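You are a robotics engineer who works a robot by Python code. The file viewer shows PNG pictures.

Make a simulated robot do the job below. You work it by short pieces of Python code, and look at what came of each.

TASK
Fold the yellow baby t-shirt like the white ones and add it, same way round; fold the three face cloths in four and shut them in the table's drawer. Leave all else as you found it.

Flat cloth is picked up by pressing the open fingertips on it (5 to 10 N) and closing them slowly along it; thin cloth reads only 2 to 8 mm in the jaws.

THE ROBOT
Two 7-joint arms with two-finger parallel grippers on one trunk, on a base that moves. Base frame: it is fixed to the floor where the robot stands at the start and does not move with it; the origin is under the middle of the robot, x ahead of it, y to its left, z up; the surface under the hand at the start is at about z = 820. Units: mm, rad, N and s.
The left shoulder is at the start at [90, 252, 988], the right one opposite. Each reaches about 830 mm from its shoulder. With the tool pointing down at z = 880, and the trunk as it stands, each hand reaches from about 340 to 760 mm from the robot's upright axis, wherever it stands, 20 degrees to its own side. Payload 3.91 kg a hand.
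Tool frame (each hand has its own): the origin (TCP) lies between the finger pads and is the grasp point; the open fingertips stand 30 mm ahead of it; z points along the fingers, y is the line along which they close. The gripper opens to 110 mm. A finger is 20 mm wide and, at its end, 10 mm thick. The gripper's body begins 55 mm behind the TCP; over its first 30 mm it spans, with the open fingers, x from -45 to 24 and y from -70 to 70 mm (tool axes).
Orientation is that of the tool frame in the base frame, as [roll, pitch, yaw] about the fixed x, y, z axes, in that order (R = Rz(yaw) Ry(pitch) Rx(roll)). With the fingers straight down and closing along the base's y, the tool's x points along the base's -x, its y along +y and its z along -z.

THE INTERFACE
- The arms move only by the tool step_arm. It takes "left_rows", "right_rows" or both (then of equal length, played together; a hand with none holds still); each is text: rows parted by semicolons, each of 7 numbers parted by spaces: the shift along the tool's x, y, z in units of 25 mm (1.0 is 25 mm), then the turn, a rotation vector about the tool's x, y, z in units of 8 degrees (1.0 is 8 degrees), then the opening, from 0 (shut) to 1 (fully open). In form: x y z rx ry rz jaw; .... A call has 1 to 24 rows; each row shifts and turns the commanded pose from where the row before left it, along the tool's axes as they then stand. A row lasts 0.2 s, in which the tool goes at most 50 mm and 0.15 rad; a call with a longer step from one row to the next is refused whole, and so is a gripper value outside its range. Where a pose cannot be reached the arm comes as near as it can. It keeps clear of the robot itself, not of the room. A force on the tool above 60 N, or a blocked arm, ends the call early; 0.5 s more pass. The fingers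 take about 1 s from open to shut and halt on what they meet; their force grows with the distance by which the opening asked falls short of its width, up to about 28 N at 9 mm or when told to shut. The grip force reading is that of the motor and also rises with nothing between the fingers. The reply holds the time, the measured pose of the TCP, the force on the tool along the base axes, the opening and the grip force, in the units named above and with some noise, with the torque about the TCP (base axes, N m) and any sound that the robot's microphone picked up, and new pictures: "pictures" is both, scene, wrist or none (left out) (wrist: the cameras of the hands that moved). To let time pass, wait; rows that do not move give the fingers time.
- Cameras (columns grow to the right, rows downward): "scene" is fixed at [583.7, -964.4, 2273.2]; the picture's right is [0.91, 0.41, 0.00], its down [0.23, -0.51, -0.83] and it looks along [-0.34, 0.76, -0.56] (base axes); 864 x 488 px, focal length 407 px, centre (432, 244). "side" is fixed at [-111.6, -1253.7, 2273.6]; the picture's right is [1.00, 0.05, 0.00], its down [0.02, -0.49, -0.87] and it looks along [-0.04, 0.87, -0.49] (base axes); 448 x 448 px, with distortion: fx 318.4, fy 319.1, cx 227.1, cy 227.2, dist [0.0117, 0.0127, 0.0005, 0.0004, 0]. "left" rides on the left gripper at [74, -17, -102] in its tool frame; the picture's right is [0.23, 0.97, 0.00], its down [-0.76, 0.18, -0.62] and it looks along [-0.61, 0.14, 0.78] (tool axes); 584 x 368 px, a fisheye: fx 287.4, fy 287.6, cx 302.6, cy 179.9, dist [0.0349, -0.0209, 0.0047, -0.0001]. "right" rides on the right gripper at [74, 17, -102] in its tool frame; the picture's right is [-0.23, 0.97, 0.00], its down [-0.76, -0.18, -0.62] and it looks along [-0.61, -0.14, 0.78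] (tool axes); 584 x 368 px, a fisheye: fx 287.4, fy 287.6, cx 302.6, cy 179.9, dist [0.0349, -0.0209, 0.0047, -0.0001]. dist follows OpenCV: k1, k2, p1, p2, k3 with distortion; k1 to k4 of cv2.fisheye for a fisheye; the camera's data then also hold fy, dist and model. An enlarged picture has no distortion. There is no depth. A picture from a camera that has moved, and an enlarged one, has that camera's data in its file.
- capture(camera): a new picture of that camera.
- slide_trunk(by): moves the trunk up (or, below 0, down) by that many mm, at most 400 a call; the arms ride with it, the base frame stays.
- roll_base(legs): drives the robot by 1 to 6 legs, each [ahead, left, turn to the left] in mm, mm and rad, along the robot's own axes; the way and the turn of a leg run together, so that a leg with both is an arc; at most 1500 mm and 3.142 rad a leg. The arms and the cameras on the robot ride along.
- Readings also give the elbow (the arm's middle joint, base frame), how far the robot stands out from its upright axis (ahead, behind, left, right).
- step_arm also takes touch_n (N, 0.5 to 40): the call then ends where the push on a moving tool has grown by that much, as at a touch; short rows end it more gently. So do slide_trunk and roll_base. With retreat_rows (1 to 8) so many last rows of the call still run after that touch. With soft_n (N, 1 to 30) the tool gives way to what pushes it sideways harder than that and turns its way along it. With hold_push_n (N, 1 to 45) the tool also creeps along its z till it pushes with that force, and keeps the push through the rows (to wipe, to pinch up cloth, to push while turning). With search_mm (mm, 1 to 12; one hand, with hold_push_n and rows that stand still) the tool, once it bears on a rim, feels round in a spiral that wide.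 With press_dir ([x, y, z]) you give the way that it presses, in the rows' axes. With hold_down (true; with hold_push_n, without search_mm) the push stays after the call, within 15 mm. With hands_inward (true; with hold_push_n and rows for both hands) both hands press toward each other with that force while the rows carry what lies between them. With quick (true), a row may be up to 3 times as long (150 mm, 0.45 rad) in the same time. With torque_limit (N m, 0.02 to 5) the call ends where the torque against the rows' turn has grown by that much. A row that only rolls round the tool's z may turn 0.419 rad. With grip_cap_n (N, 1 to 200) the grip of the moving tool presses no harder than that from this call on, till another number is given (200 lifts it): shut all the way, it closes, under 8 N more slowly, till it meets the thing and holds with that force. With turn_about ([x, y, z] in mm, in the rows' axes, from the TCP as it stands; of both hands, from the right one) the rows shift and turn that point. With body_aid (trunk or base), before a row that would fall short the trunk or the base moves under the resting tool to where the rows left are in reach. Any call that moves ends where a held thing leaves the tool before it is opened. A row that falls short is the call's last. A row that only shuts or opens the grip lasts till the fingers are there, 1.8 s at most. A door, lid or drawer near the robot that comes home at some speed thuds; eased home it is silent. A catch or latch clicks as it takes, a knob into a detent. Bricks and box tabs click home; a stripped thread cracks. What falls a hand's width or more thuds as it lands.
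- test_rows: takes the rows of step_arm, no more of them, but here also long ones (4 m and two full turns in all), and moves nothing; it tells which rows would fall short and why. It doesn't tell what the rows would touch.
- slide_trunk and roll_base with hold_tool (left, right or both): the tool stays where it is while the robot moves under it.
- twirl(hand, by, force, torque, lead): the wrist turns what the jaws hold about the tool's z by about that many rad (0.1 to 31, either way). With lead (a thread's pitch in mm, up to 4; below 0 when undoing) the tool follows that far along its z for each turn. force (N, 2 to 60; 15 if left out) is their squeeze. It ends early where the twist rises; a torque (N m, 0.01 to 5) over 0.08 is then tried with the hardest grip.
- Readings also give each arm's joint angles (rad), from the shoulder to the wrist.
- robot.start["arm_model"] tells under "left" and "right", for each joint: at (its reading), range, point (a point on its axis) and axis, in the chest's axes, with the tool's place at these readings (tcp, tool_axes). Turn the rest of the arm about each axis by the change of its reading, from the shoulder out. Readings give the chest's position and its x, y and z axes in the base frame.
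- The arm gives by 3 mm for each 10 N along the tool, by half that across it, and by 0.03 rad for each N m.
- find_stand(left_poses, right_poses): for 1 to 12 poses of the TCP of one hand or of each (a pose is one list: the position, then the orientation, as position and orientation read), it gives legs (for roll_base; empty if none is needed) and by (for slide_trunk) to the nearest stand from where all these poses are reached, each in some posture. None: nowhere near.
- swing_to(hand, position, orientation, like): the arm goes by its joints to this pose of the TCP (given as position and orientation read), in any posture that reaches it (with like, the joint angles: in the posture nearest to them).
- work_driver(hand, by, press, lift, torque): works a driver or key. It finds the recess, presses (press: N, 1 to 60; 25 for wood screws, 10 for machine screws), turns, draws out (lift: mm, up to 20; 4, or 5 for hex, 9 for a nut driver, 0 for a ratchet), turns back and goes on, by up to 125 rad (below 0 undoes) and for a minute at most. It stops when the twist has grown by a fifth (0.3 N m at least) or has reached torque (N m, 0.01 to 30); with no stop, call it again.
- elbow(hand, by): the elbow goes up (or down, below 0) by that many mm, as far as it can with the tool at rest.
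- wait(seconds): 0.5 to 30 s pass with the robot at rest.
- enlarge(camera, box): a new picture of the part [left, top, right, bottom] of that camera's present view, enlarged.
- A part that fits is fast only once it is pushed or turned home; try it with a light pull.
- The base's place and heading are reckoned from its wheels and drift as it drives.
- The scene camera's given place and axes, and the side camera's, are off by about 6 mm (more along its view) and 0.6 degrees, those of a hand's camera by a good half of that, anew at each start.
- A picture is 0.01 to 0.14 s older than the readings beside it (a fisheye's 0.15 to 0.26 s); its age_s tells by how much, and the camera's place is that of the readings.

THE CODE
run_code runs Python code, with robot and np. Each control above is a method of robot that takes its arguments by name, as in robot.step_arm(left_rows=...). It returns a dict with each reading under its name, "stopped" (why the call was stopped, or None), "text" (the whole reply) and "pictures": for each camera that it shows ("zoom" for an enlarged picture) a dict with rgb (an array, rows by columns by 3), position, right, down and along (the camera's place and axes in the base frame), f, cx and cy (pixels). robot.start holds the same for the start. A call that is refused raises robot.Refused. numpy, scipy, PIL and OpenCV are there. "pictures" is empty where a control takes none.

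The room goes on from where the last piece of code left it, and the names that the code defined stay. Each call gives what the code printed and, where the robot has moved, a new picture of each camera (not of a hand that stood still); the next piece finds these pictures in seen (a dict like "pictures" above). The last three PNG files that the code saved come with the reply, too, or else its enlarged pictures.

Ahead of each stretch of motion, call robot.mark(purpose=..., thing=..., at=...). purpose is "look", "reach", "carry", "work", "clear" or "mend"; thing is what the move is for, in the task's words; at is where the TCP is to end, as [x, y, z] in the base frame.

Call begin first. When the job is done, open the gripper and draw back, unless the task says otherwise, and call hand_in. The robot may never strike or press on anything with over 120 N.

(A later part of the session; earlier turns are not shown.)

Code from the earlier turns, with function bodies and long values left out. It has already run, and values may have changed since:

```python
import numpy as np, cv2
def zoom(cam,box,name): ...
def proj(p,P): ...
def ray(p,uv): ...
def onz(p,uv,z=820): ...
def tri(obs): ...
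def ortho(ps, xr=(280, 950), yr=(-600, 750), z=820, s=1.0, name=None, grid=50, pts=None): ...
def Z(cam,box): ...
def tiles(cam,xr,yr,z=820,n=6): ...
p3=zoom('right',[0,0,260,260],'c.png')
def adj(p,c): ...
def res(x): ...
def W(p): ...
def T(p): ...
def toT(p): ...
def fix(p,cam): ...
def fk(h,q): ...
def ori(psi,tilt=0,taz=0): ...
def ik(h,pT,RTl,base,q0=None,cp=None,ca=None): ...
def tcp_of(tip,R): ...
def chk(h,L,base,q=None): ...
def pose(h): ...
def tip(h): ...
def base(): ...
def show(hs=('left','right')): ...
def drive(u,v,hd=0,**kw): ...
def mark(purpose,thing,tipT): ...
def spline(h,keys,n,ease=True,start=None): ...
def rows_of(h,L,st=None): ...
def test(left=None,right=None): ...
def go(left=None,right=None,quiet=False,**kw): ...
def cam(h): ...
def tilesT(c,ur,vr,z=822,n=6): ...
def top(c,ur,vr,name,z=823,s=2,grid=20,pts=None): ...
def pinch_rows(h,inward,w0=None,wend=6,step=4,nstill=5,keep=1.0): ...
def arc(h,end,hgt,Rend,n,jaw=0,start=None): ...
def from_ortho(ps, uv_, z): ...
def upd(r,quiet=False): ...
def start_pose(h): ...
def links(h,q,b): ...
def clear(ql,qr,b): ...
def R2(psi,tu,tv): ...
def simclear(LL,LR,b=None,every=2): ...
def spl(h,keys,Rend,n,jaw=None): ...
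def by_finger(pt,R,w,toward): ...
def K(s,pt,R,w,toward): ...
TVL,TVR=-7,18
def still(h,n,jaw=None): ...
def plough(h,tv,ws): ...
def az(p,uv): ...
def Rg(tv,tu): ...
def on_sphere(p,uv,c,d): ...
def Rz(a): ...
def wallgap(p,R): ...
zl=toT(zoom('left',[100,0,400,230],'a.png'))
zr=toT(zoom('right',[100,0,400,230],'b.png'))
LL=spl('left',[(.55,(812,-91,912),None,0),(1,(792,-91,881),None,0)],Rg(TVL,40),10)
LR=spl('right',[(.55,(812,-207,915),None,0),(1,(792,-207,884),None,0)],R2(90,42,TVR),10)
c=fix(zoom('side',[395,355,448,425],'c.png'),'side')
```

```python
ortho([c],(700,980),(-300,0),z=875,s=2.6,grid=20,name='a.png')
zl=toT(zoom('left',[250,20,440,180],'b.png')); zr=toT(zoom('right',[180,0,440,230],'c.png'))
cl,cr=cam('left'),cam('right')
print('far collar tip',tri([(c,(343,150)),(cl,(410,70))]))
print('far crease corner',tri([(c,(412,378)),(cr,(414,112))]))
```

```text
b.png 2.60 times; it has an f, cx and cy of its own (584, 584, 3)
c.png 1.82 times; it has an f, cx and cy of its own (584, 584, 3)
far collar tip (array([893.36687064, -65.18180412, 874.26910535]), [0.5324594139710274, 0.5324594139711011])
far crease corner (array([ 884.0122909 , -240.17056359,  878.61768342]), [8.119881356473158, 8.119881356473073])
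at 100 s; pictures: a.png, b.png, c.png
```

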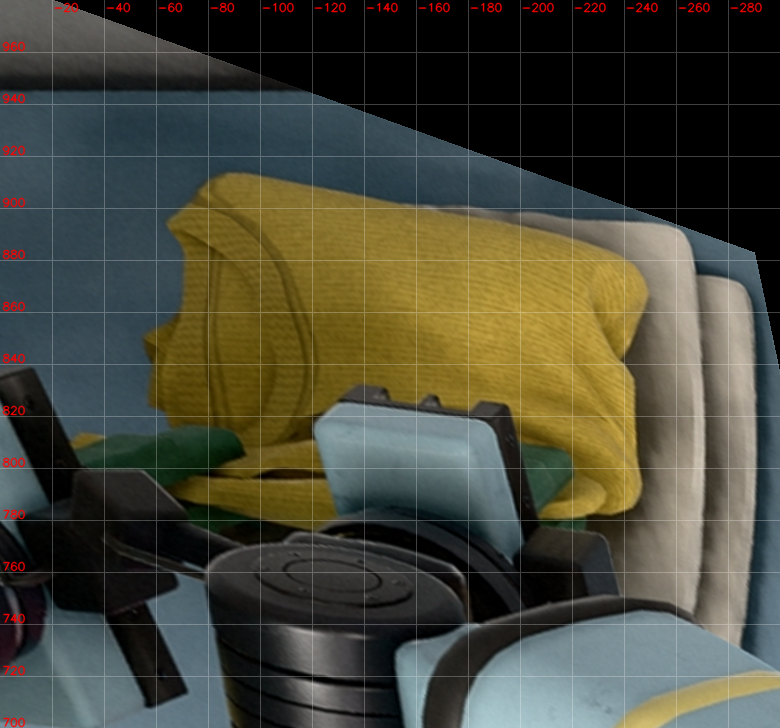

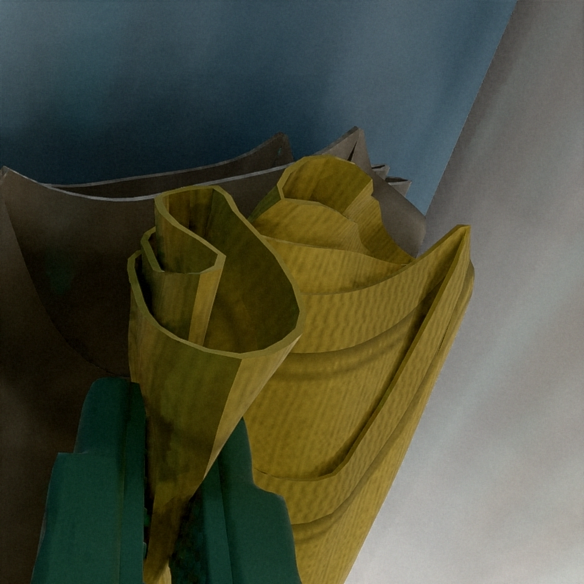

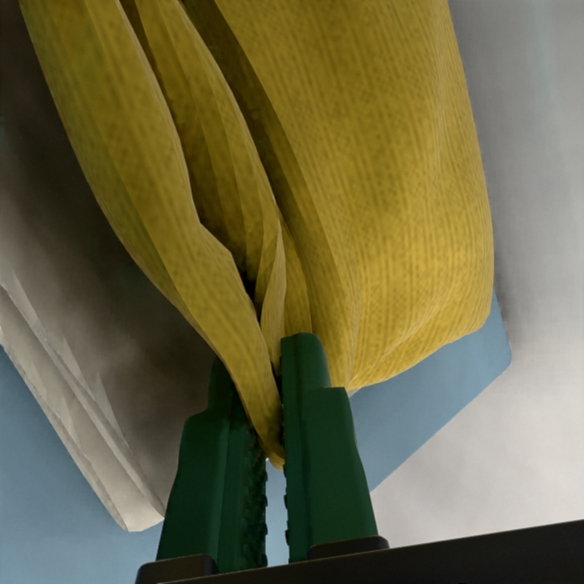

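```python
nr=(-1,0,0)
RL0=start_pose('left')[1]; RR0=start_pose('right')[1]
LL=spline('left',[(.2,(778,-91,878),RL0,0),K(.25,(775,-91,875),RL0,10,nr),K(.45,(770,-91,873),Rg(TVL,36),32,nr),K(.8,(708,-91,870),Rg(TVL,22),32,nr),(1,(700,-85,925),Rg(TVL,15),32)],20)
LR=spline('right',[(.2,(789,-207,881),RR0,0),K(.25,(786,-207,878),RR0,10,nr),K(.45,(780,-207,876),R2(90,38,TVR),32,nr),K(.8,(708,-207,873),R2(90,22,TVR),32,nr),(1,(700,-207,928),R2(90,15,TVR),32)],20)
simclear(LL,LR); test(LL,LR)
mark('clear','yellow baby t-shirt',(700,-85,925))
r=go(LL,LR)
zl=toT(zoom('left',[230,0,500,200],'a.png')); zr=toT(zoom('right',[230,0,500,200],'b.png'))
c=fix(zoom('side',[385,355,448,425],'c.png'),'side')
```

```text
[(0, 0, 0, 19), (2, 0, 0, 20), (4, 0, 0, 20), (6, 0, 0, 22), (8, 0, 0, 24), (10, 0, 0, 26), (12, 0, 0, 27), (14, 0, 0, 28), (16, 0, 0, 30), (18, 0, 0, 34), (19, 0, 0, 35)]
[ 2.54  0.36 -1.46  1.93  1.67 -1.6   0.13] [ 2.48  0.74 -1.44  2.02 -1.36  1.37 -0.38]
left 20 rows, max step [13.495  0.044]
right 20 rows, max step [14.894  0.05 ]
every row is in reach
>> None ['stops so far: 1']
t 105.0 base [235.8 -25.6 -10. ] chest [ 306.  -40. 1000.]
left tip [699.7 -85.3 925.2] psi 85.4 z [ 0.26 -0.11 -0.96] w 30.6 grip 0.1 F [ 0.1 -0.4 -0.1] q [ 2.55  0.37 -1.47  1.94  1.67 -1.6   0.12] el [ 678.  244. 1099.]
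right tip [ 700.1 -207.1  928.7] psi 90.1 z [ 0.26  0.3  -0.92] w 30.3 grip 0.1 F [0.  0.3 0.6] q [ 2.49  0.74 -1.46  2.02 -1.36  1.36 -0.38] el [ 494. -534. 1067.]
a.png 1.62 times; it has an f, cx and cy of its own (584, 584, 3)
b.png 1.62 times; it has an f, cx and cy of its own (584, 584, 3)
c.png 6.50 times; it has an f, cx and cy of its own (448, 448, 3)
at 105 s; pictures: scene, right, left, side, a.png, b.png, c.png
```

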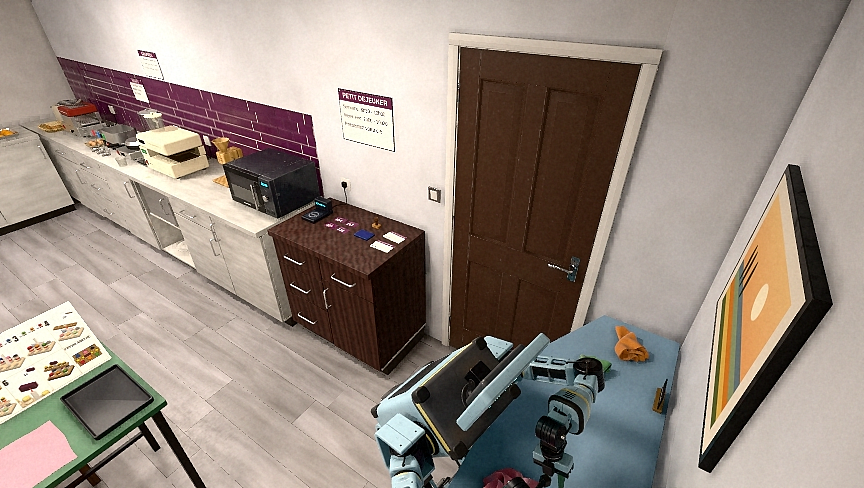

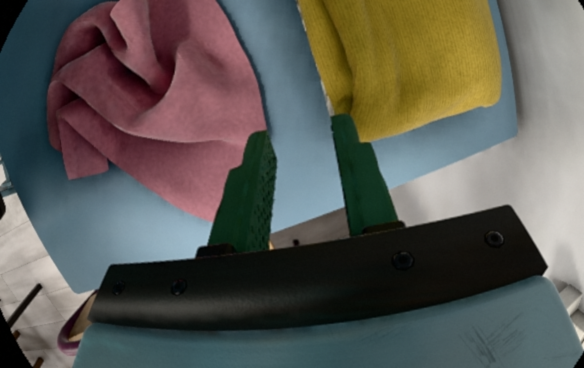

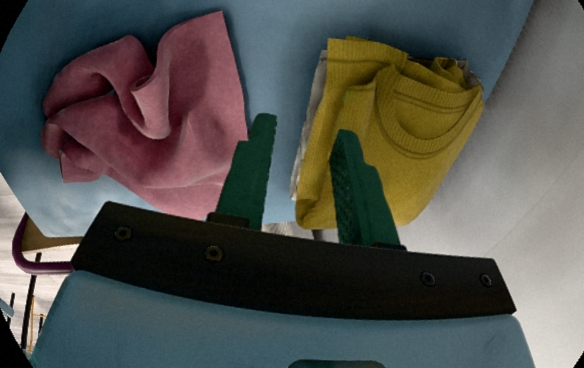

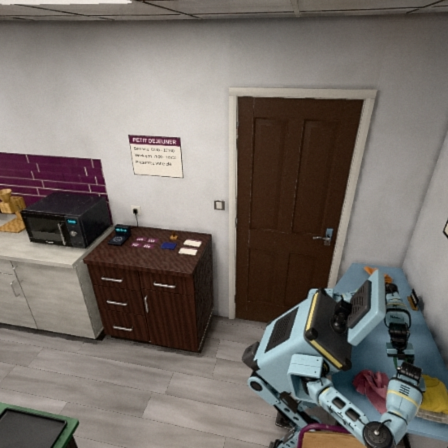

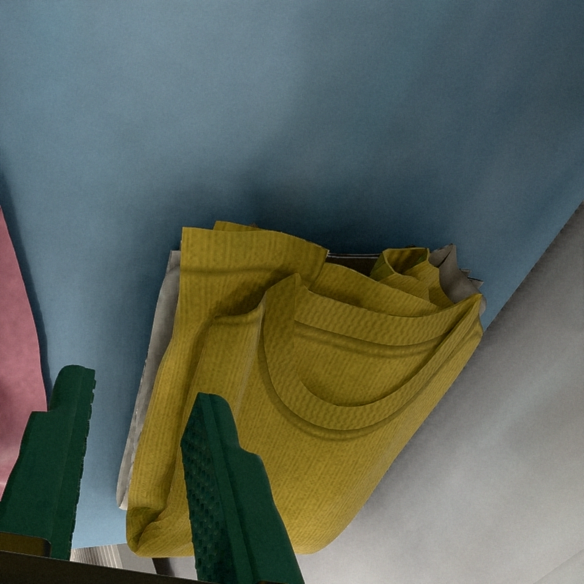

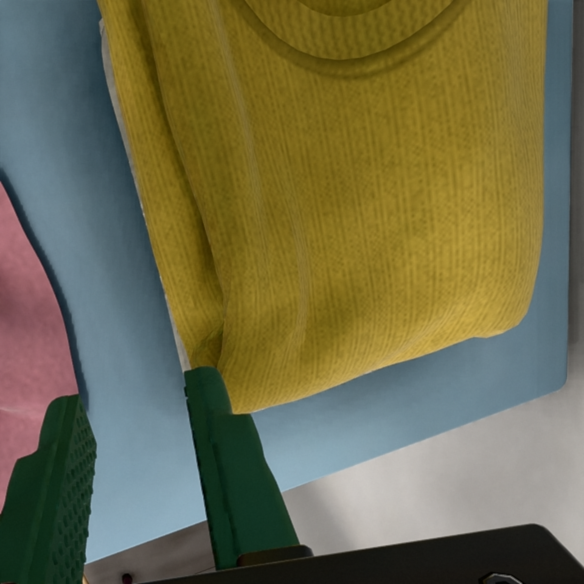

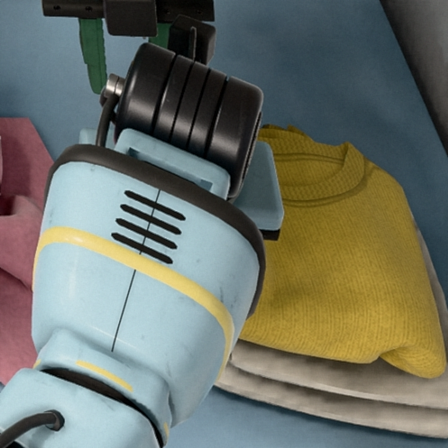

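```python
ortho([zl],(700,980),(-300,0),z=872,s=2.6,grid=20,name='a.png')
ortho([zr],(700,980),(-300,0),z=872,s=2.6,grid=20,name='b.png')
ortho([c],(700,980),(-300,0),z=872,s=2.6,grid=20,name='c.png')
print('far collar tip',tri([(c,(349,143)),(zl,(481,294))]))
print('collar low',tri([(c,(318,203)),(zl,(345,437))]))
print('near crease corner',tri([(c,(240,340)),(zr,(235,413))]))
print('far crease corner',tri([(c,(443,372)),(zr,(518,325))]))
```

```text
far collar tip (array([877.38444345, -62.0250052 , 873.52643009]), [0.2514779295637382, 0.25147792956364706])
collar low (array([ 829.95700365, -133.91079777,  890.77199045]), [0.7475200807234788, 0.7475200807233954])
near crease corner (array([ 752.64089923, -239.03119172,  866.05877281]), [1.922421422135676, 1.9224214221355826])
far crease corner (array([ 882.11255496, -240.0820186 ,  879.22966534]), [4.950932724301087, 4.950932724300979])
at 105 s; pictures: a.png, b.png, c.png
```

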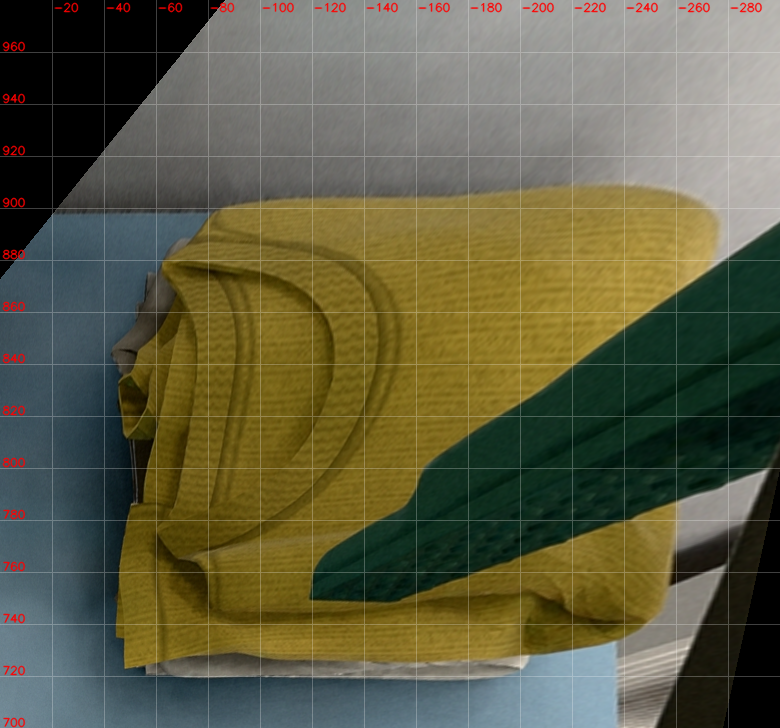

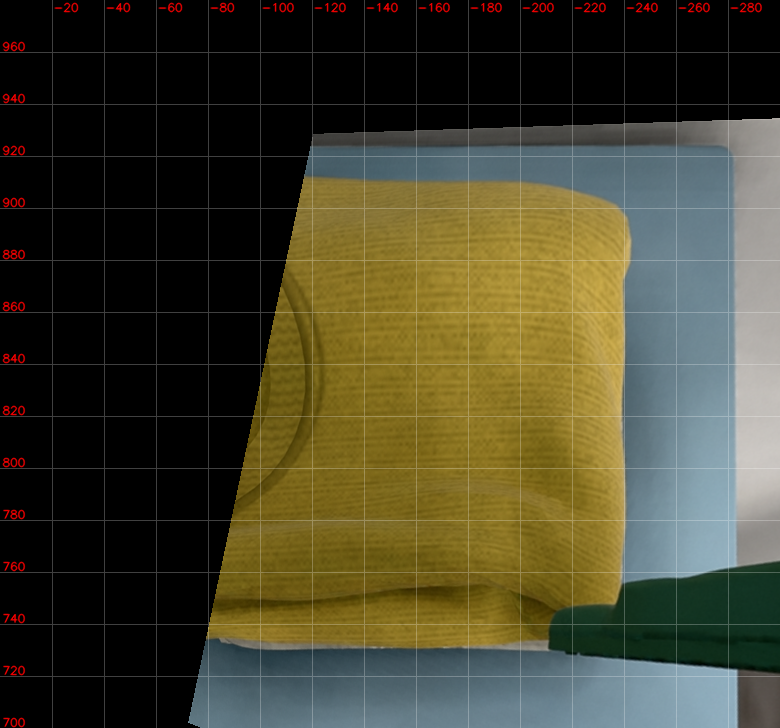

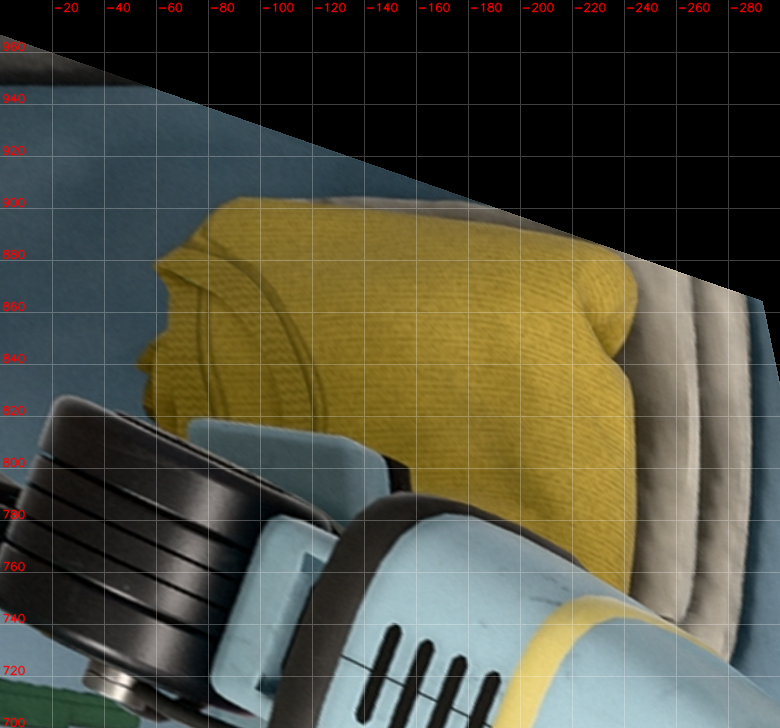

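```python
from scipy.ndimage import gaussian_filter, uniform_filter
def sweep(A,B,ur,vr,zs,s=2,win=21,hp=3.0):
    best=None
    sc=[]
    for z in zs:
        a=ortho(A,ur,vr,z=z,s=s,grid=0).astype(np.float32).mean(2); b=ortho(B,ur,vr,z=z,s=s,grid=0).astype(np.float32).mean(2)
        ok=(a>0)&(b>0); a=np.log(a+5); b=np.log(b+5)
        a=gaussian_filter(a,1)-gaussian_filter(a,hp*s); b=gaussian_filter(b,1)-gaussian_filter(b,hp*s)
        n=uniform_filter(a*b,win)/np.sqrt(uniform_filter(a*a,win)*uniform_filter(b*b,win)+1e-12); n[~ok]=-1; sc.append(n)
    sc=np.array(sc); return np.array(zs)[sc.argmax(0)],sc.max(0)
ZL=[toT(Z('left',b)) for b in([300,30,400,130],[390,30,490,130],[290,120,390,230],[370,110,470,230])]
ZR=[toT(Z('right',b)) for b in([300,0,400,80],[390,0,500,80],[320,60,420,150],[400,50,510,140])]
H,Q=sweep(ZL,ZR,(730,910),(-250,-50),np.arange(850,915,2.),win=31)
for u in range(900,735,-20):
    print(u,[ (int(H[int((910-u)*2),int((-50-v)*2)]) if Q[int((910-u)*2),int((-50-v)*2)]>.3 else 0) for v in range(-70,-245,-20)])
```

```text
900 [0, 0, 0, 0, 886, 884, 886, 884, 0]
880 [0, 0, 0, 0, 0, 0, 0, 890, 0]
860 [0, 0, 854, 0, 0, 0, 0, 0, 876]
840 [0, 0, 856, 876, 0, 878, 862, 0, 0]
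820 [0, 0, 854, 0, 900, 850, 0, 0, 906]
800 [0, 0, 0, 894, 0, 0, 890, 0, 896]
780 [0, 0, 0, 0, 0, 0, 0, 0, 894]
760 [0, 0, 0, 0, 866, 0, 0, 0, 884]
740 [0, 0, 0, 854, 858, 858, 882, 876, 866]
at 105 s; pictures: 271_zoom.png, 272_zoom.png, 273_zoom.png
```

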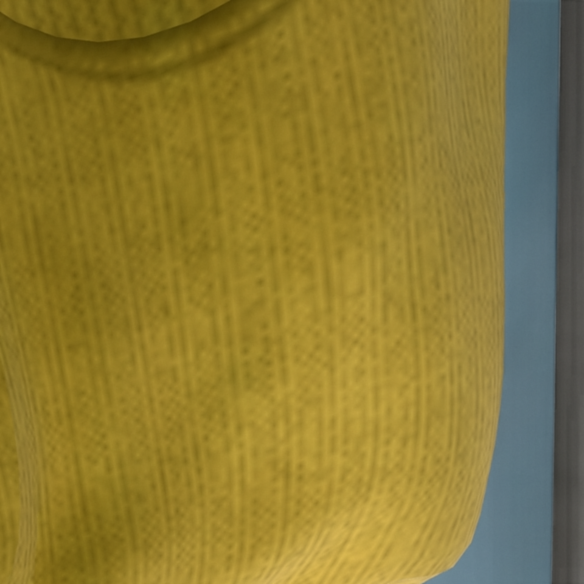

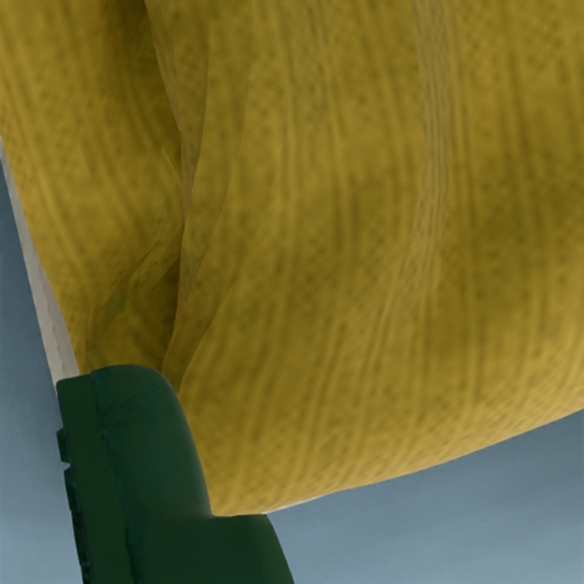

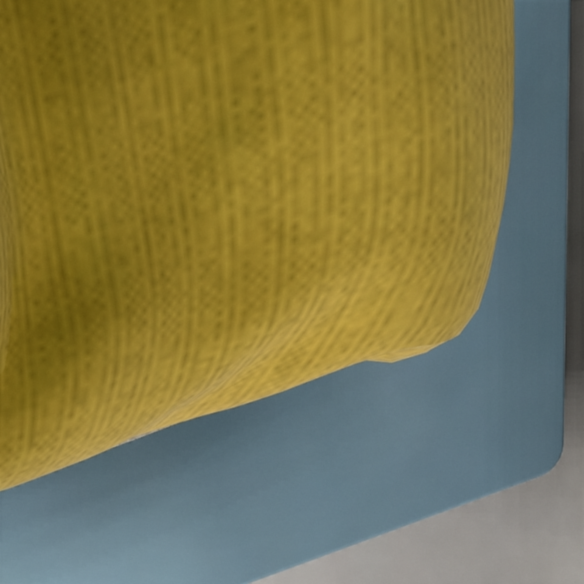

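```python
RLp=R2(90,2,-7); RRp=R2(90,2,18)
LL=spline('left',[(.7,(826,-102,912),RLp,70),(1,(828,-102,868),RLp,70)],12)
LR=spline('right',[(.7,(826,-216,915),RRp,70),(1,(828,-216,872),RRp,70)],12)
test(LL,LR)
mark('work','yellow baby t-shirt',(828,-102,862))
r=go(LL,LR,quiet=True)
r=go(still('left',3),still('right',3),hold_push_n=4)
zl=toT(zoom('left',[150,0,450,230],'a.png')); zr=toT(zoom('right',[150,0,450,230],'b.png'))
```

```text
left 12 rows, max step [22.534  0.036]
right 12 rows, max step [22.426  0.034]
every row is in reach
>> None ['stops so far: 1']
>> None ['stops so far: 1']
t 108.9 base [235.9 -25.6 -10. ] chest [ 305.  -40. 1000.]
left tip [ 827.9 -102.   869.1] psi 89.9 z [ 0.03 -0.12 -0.99] w 69.4 grip 0.0 F [ 0.4 -0.6  4.5] q [ 2.38  0.25 -1.53  1.31  1.72 -1.57 -0.33] el [ 694.  202. 1045.]
right tip [ 827.5 -217.4  875.5] psi 90.2 z [ 0.04  0.31 -0.95] w 70.2 grip 0.0 F [0.5 0.8 3.7] q [ 2.35  0.43 -1.51  1.28 -1.26  1.49 -0.87] el [ 566. -455. 1035.]
a.png 1.53 times; it has an f, cx and cy of its own (584, 584, 3)
b.png 1.53 times; it has an f, cx and cy of its own (584, 584, 3)
at 109 s; pictures: scene, right, left, side, a.png, b.png
```

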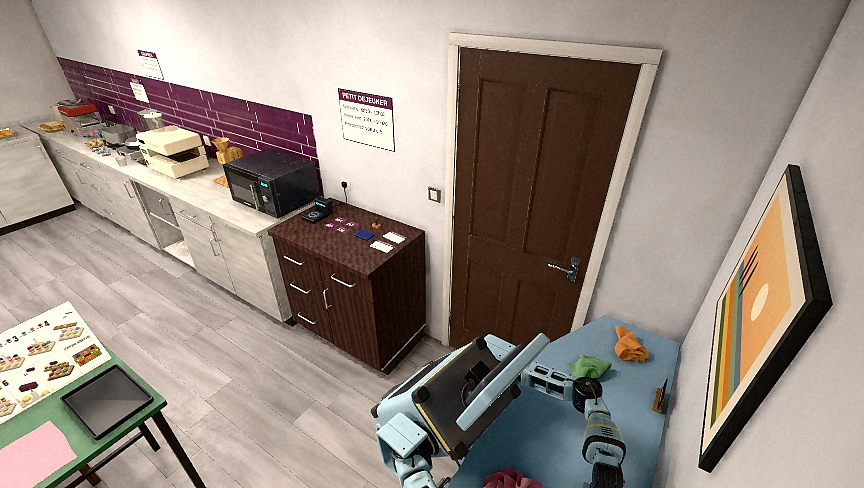

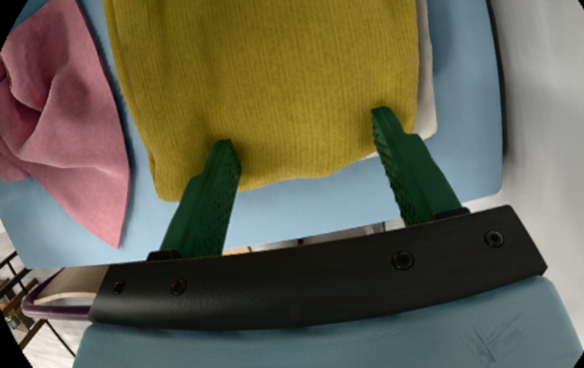

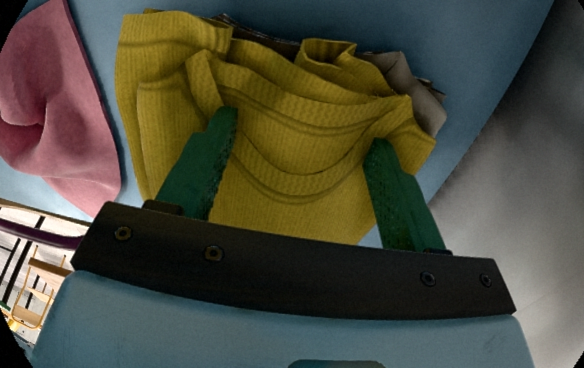

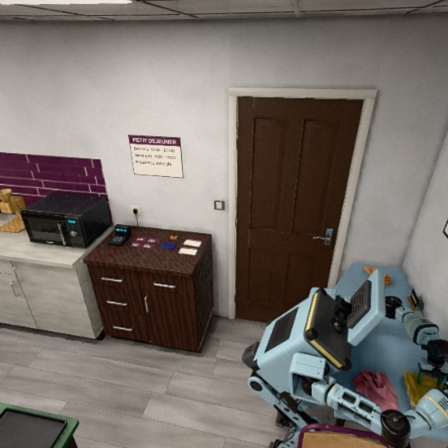

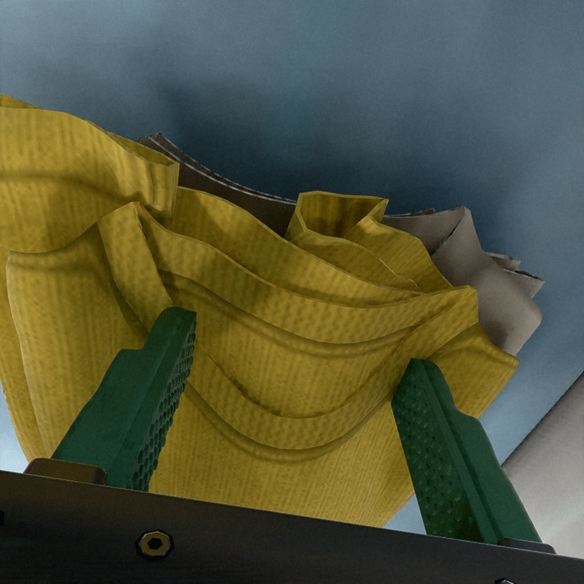

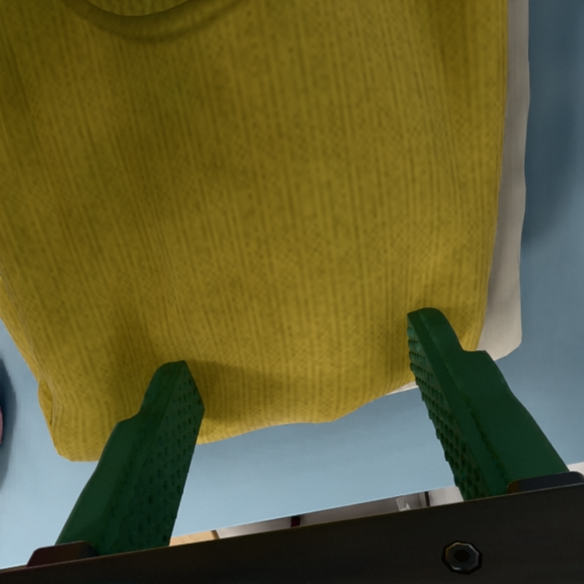

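```python
LL=spline('left',[(.4,(826,-102,905),None,70),(1,(775,-95,965),R2(80,2,-3),40)],8)
LR=spline('right',[(.4,(826,-219,911),None,70),(1,(740,-290,965),R2(80,2,5),40)],8)
mark('clear','yellow baby t-shirt',(775,-95,965))
r=go(LL,LR,quiet=True)
zl0=toT(Z('left',[200,0,480,220]))
print('chair foot',onz(toT(p3),(388,290),0))
mark('reach','pink face cloth',(650,-50,965))
r=drive(115,-70,0)
c=fix(zoom('side',[385,355,448,425],'c.png'),'side')
pl=top('left',(440,760),(-330,20),'a.png',s=2.4,z=826); pr=top('right',(440,760),(-330,20),'b.png',s=2.4,z=826)
```

```text
>> None ['stops so far: 1']
chair foot [ 234.40130676 -395.47751081    0.        ]
>> None ['stops so far: 1']
t 112.6 base [115.3 -65.9   0.3] chest [ 189.  -71. 1000.]
left tip [660.5 -42.3 965.6] psi 90.3 z [ 0.04 -0.04 -1.  ] w 39.6 grip 0.0 F [-0.4 -0.2 -0.3] q [ 2.54  0.23 -1.45  1.37  1.83 -1.77 -0.38] el [ 515.  230. 1100.]
right tip [ 659.7 -240.5  965.6] psi 89.8 z [ 0.02  0.09 -1.  ] w 40.4 grip 0.3 F [ 0.2 -0.1 -0.1] q [ 2.58  0.62 -1.51  1.57 -1.23  1.76 -0.56] el [ 474. -492. 1094.]
c.png 6.50 times; it has an f, cx and cy of its own (448, 448, 3)
at 113 s; pictures: scene, right, left, side, c.png, a.png, b.png
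```

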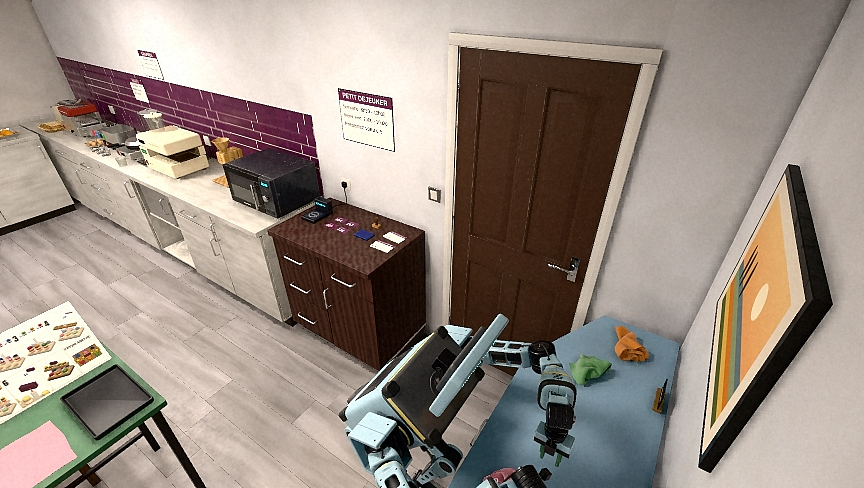

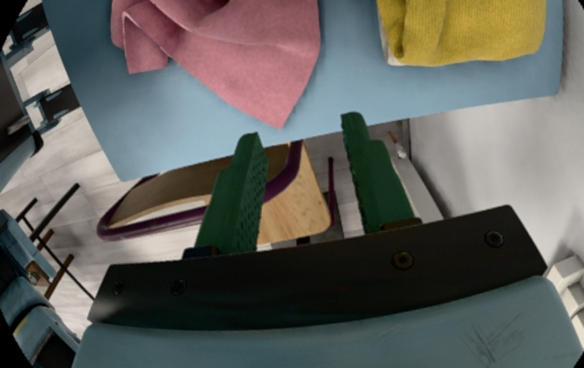

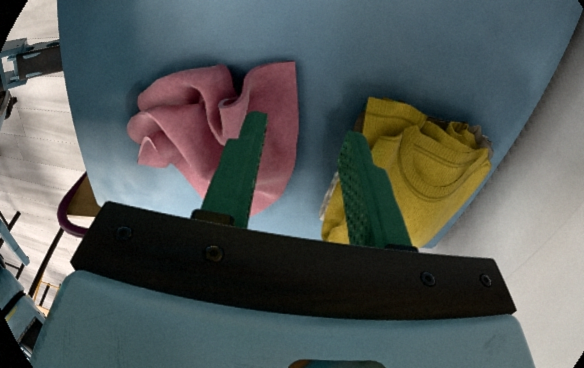

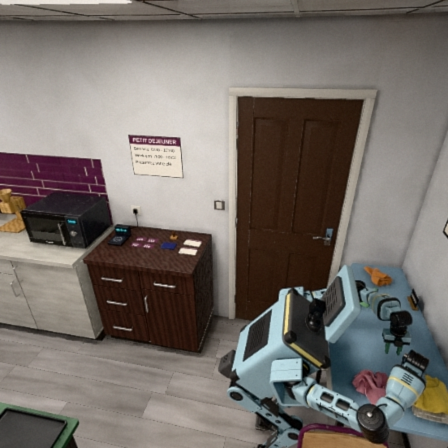

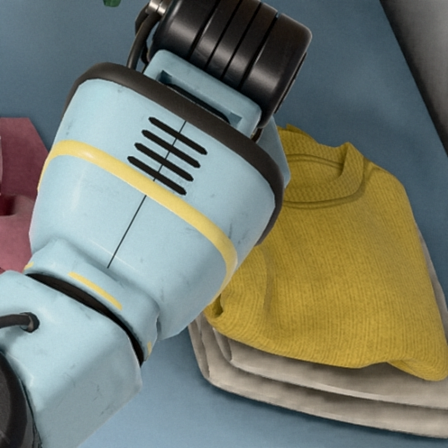

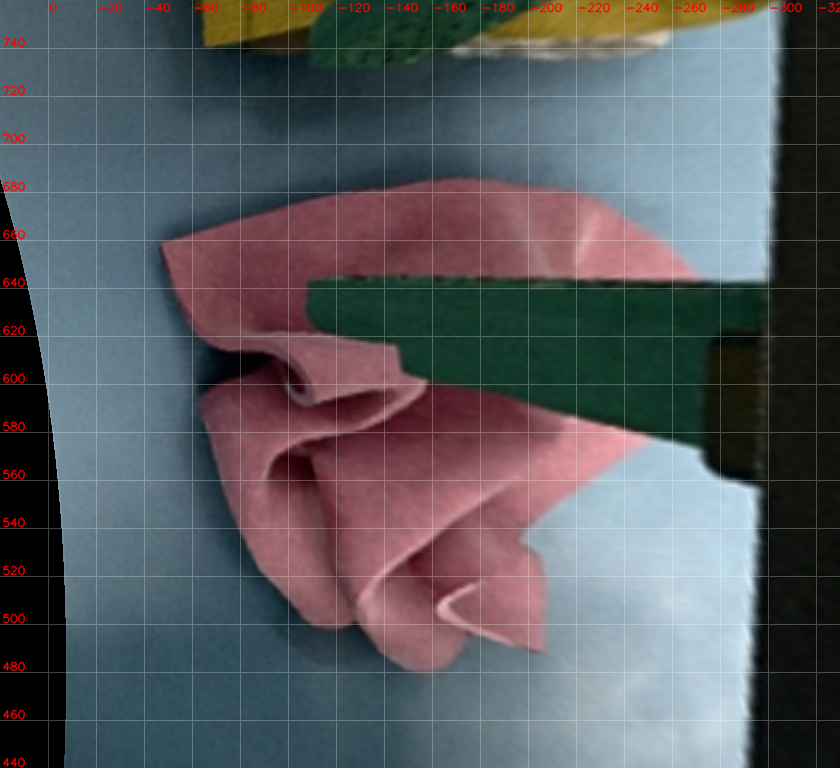

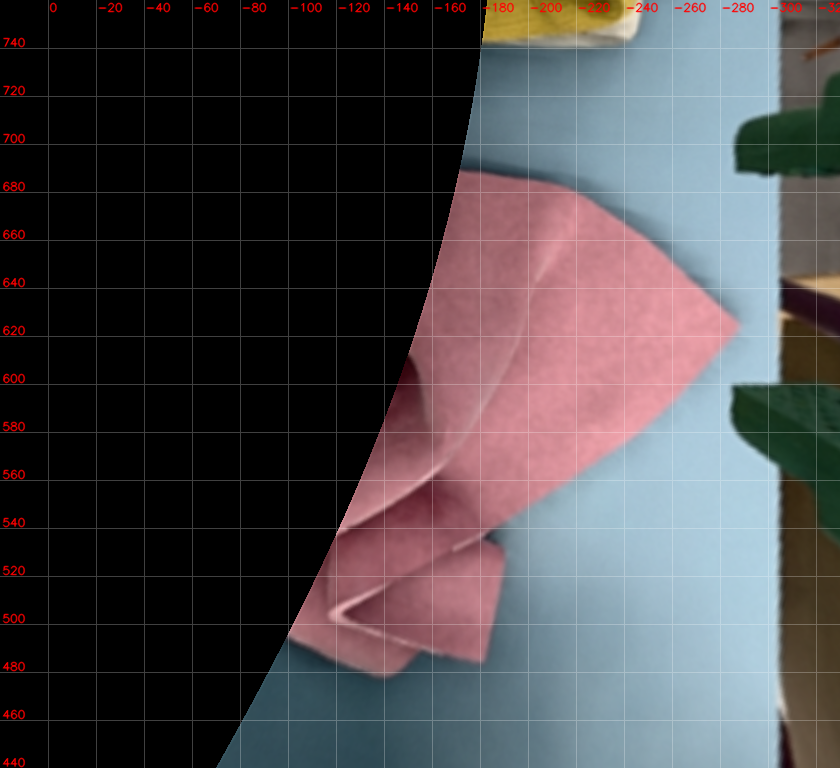

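```python
def unit(a): a=np.array(a,float); return a/np.linalg.norm(a)
def corner_target(C,e,n,w=26,over=4,side=14):
    """C corner, e along the held edge, n inward: centre of the open tips"""
    return np.array(C,float)+unit(e)*side+unit(n)*(over+w/2)
eB,nB=(.27,-.96),(-.96,-.27); eA,nA=(.636,.773),(-.773,.636)
tB=corner_target((660,-47),eB,nB); tA=corner_target((625,-289),eA,nA)
print(tA,tB)
LL=spline('left',[(1,(*tB,858),ori(105.7),26)],9)
LR=spline('right',[(1,(*tA,858),ori(50.6),26)],9)
test(LL,LR)
mark('reach','pink face cloth',(*tB,824))
r=go(LL,LR)
pl=top('left',(600,720),(-120,0),'a.png',s=5,z=826,grid=10); pr=top('right',(570,690),(-320,-200),'b.png',s=5,z=826,grid=10)
```

```text
[ 620.76728346 -267.38787121] [647.42537209 -65.07978797]
left 9 rows, max step [15.362  0.038]
right 9 rows, max step [16.161  0.095]
every row is in reach
>> None ['stops so far: 1']
t 114.8 base [114.9 -66.    0.3] chest [ 189.  -71. 1000.]
left tip [646.9 -65.  857.3] psi 105.8 z [-0.  0. -1.] w 26.9 grip 0.0 F [-0.6 -0.5 -0.1] q [ 2.4   0.2  -1.56  1.47  1.75 -1.64 -0.02] el [ 530.  219. 1051.]
right tip [ 621.2 -267.   856.9] psi 50.9 z [-0.    0.01 -1.  ] w 27.4 grip 0.0 F [ 0.1  0.  -0.2] q [ 2.5   0.76 -1.67  1.87 -1.34  1.6   0.22] el [ 458. -529. 1060.]
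at 115 s; pictures: scene, right, left, side, a.png, b.png
```

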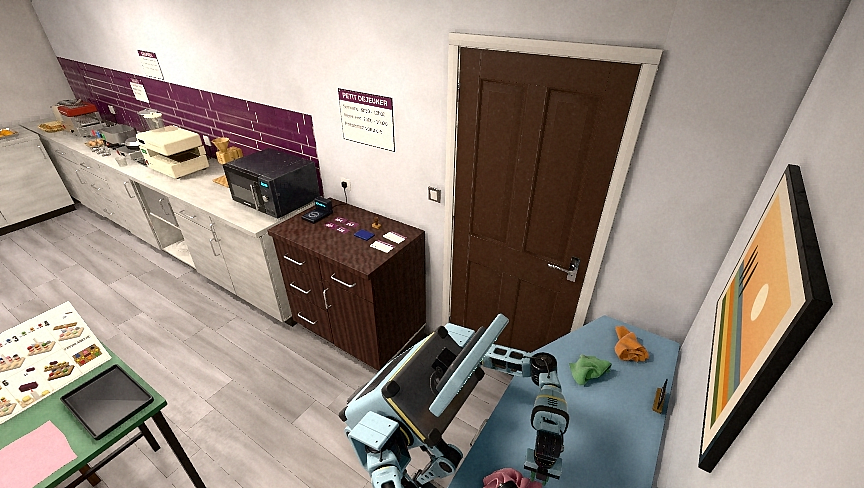

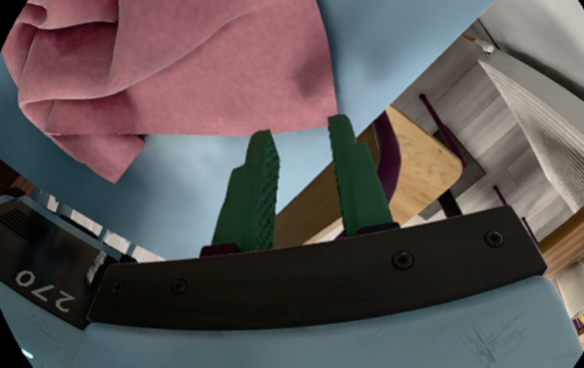

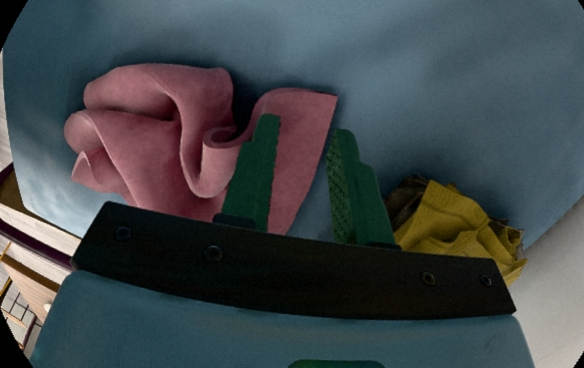

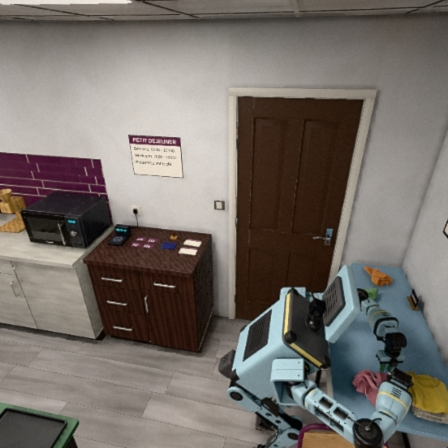

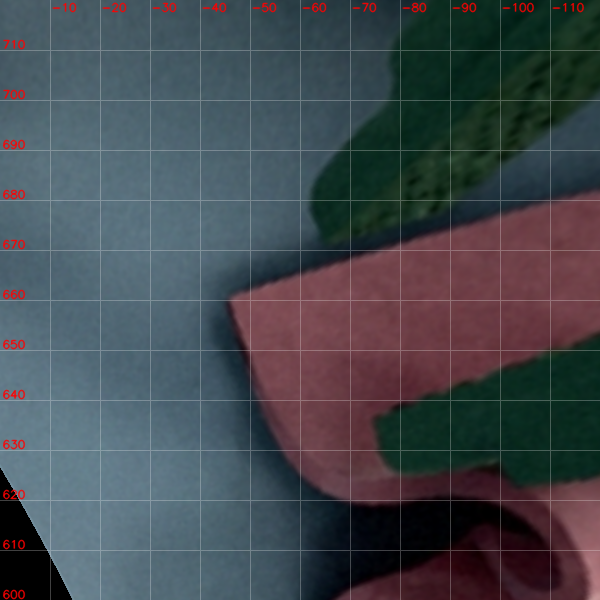

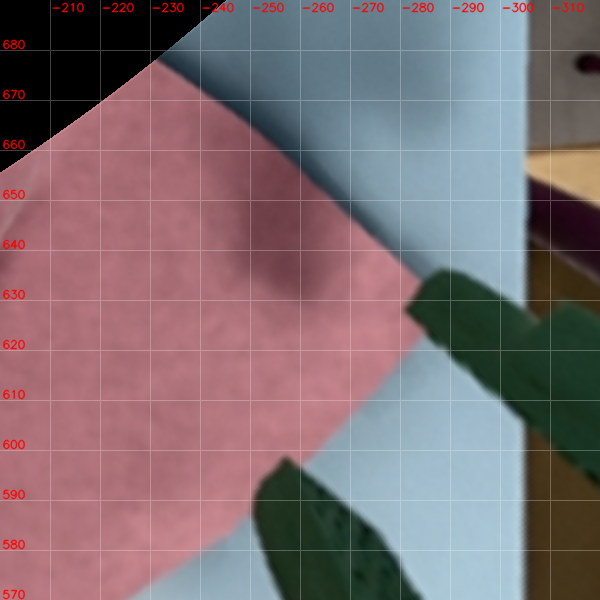

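```python
tB=corner_target((661,-46),eB,nB,w=27); tA=corner_target((628,-289),eA,nA,w=27)
LL=spline('left',[(1,(*tB,828),ori(105.7),26)],4)
LR=spline('right',[(1,(*tA,830),ori(50.6),26)],4)
r=go(LL,LR,quiet=True)
r=go(pinch_rows('left',(*unit(nB),0),wend=6,step=4,nstill=3),pinch_rows('right',(*unit(nA),0),wend=6,step=4,nstill=3),hold_push_n=7)
pl=zoom('left',[220,60,400,200],'a.png'); pr=zoom('right',[220,60,400,200],'b.png')
```

```text
>> None ['stops so far: 1']
>> None ['stops so far: 1']
t 118.1 base [114.9 -66.    0.3] chest [188. -71. 999.]
left tip [638.4 -67.  823.9] psi 106.0 z [ 0. -0. -1.] w 6.8 grip 22.9 F [0.8 1.4 7.4] q [ 2.34  0.21 -1.57  1.53  1.7  -1.59  0.03] el [ 533.  224. 1031.]
right tip [ 615.5 -261.   827.5] psi 50.4 z [ 0.01 -0.   -1.  ] w 3.2 grip 27.9 F [ 0.5 -0.7  6.1] q [ 2.45  0.76 -1.69  1.92 -1.4   1.56  0.27] el [ 462. -528. 1046.]
a.png 2.97 times; it has an f, cx and cy of its own (584, 584, 3)
b.png 2.97 times; it has an f, cx and cy of its own (584, 584, 3)
at 118 s; pictures: scene, right, left, side, a.png, b.png
```

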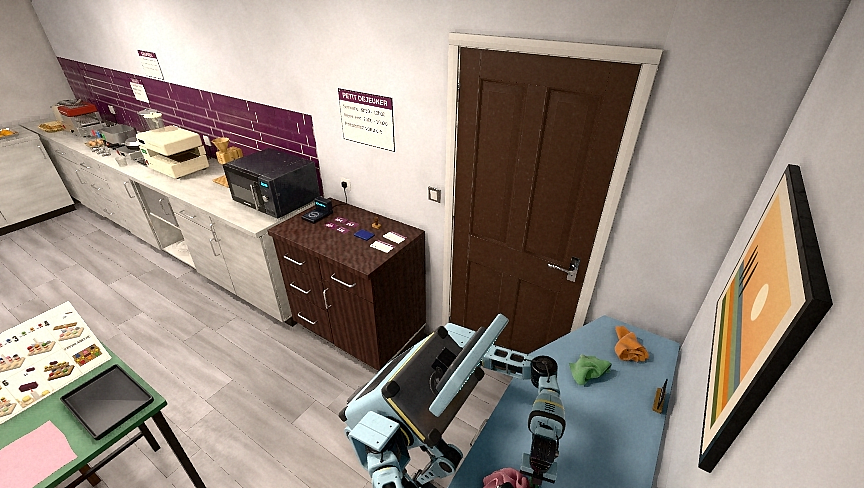

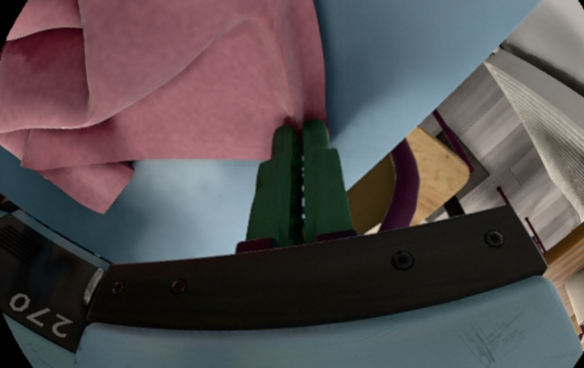

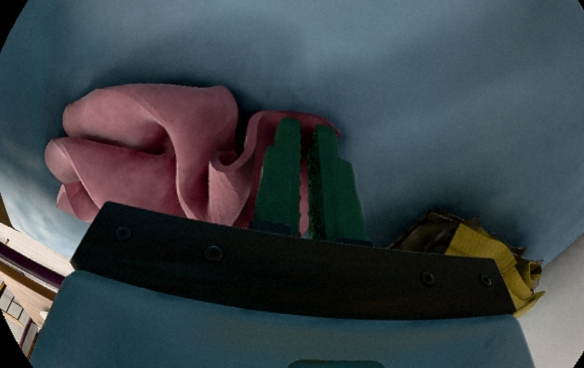

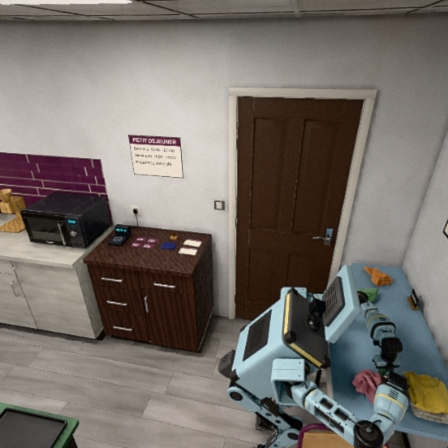

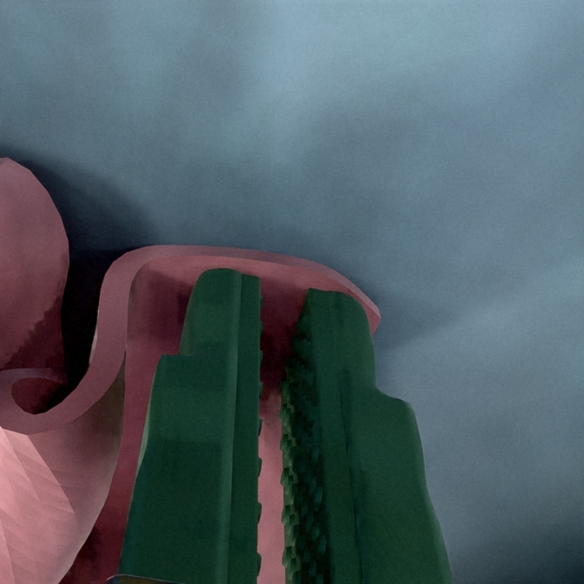

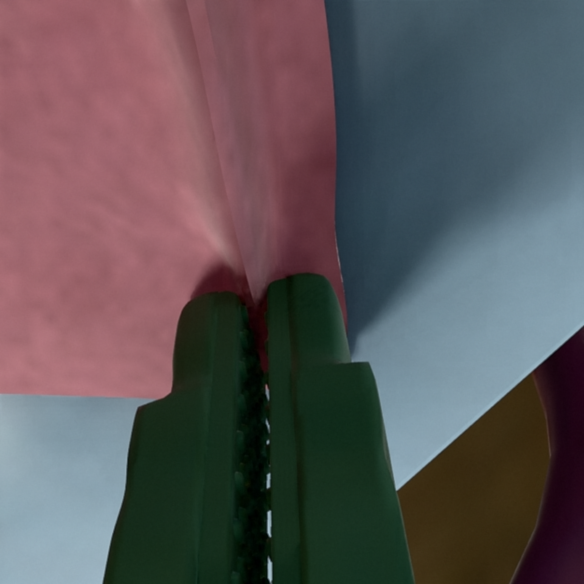

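```python
LL=spline('left',[(1,tip('left')+[0,2,30],None,0)],5)
LR=spline('right',[(1,tip('right')+[0,0,30],None,0)],5)
mark('work','pink face cloth',(620,-20,1100))
r=go(LL,LR)
pl=zoom('left',[220,60,400,200],'a.png'); pr=zoom('right',[220,60,400,200],'b.png')
```

```text
>> None ['stops so far: 1']
t 119.8 base [114.9 -66.    0.3] chest [189. -71. 999.]
left tip [638.4 -65.6 853.5] psi 105.9 z [-0. -0. -1.] w 3.2 grip 28.8 F [ 0.1 -0.3 -0.5] q [ 2.38  0.21 -1.54  1.51  1.74 -1.65  0.01] el [ 531.  223. 1044.]
right tip [ 615.9 -261.1  856.8] psi 50.4 z [ 0.   -0.01 -1.  ] w 3.1 grip 28.5 F [-0.1  0.1 -0.3] q [ 2.49  0.75 -1.66  1.89 -1.35  1.61  0.26] el [ 461. -527. 1058.]
a.png 2.97 times; it has an f, cx and cy of its own (584, 584, 3)
b.png 2.97 times; it has an f, cx and cy of its own (584, 584, 3)
at 120 s; pictures: scene, right, left, side, a.png, b.png
```

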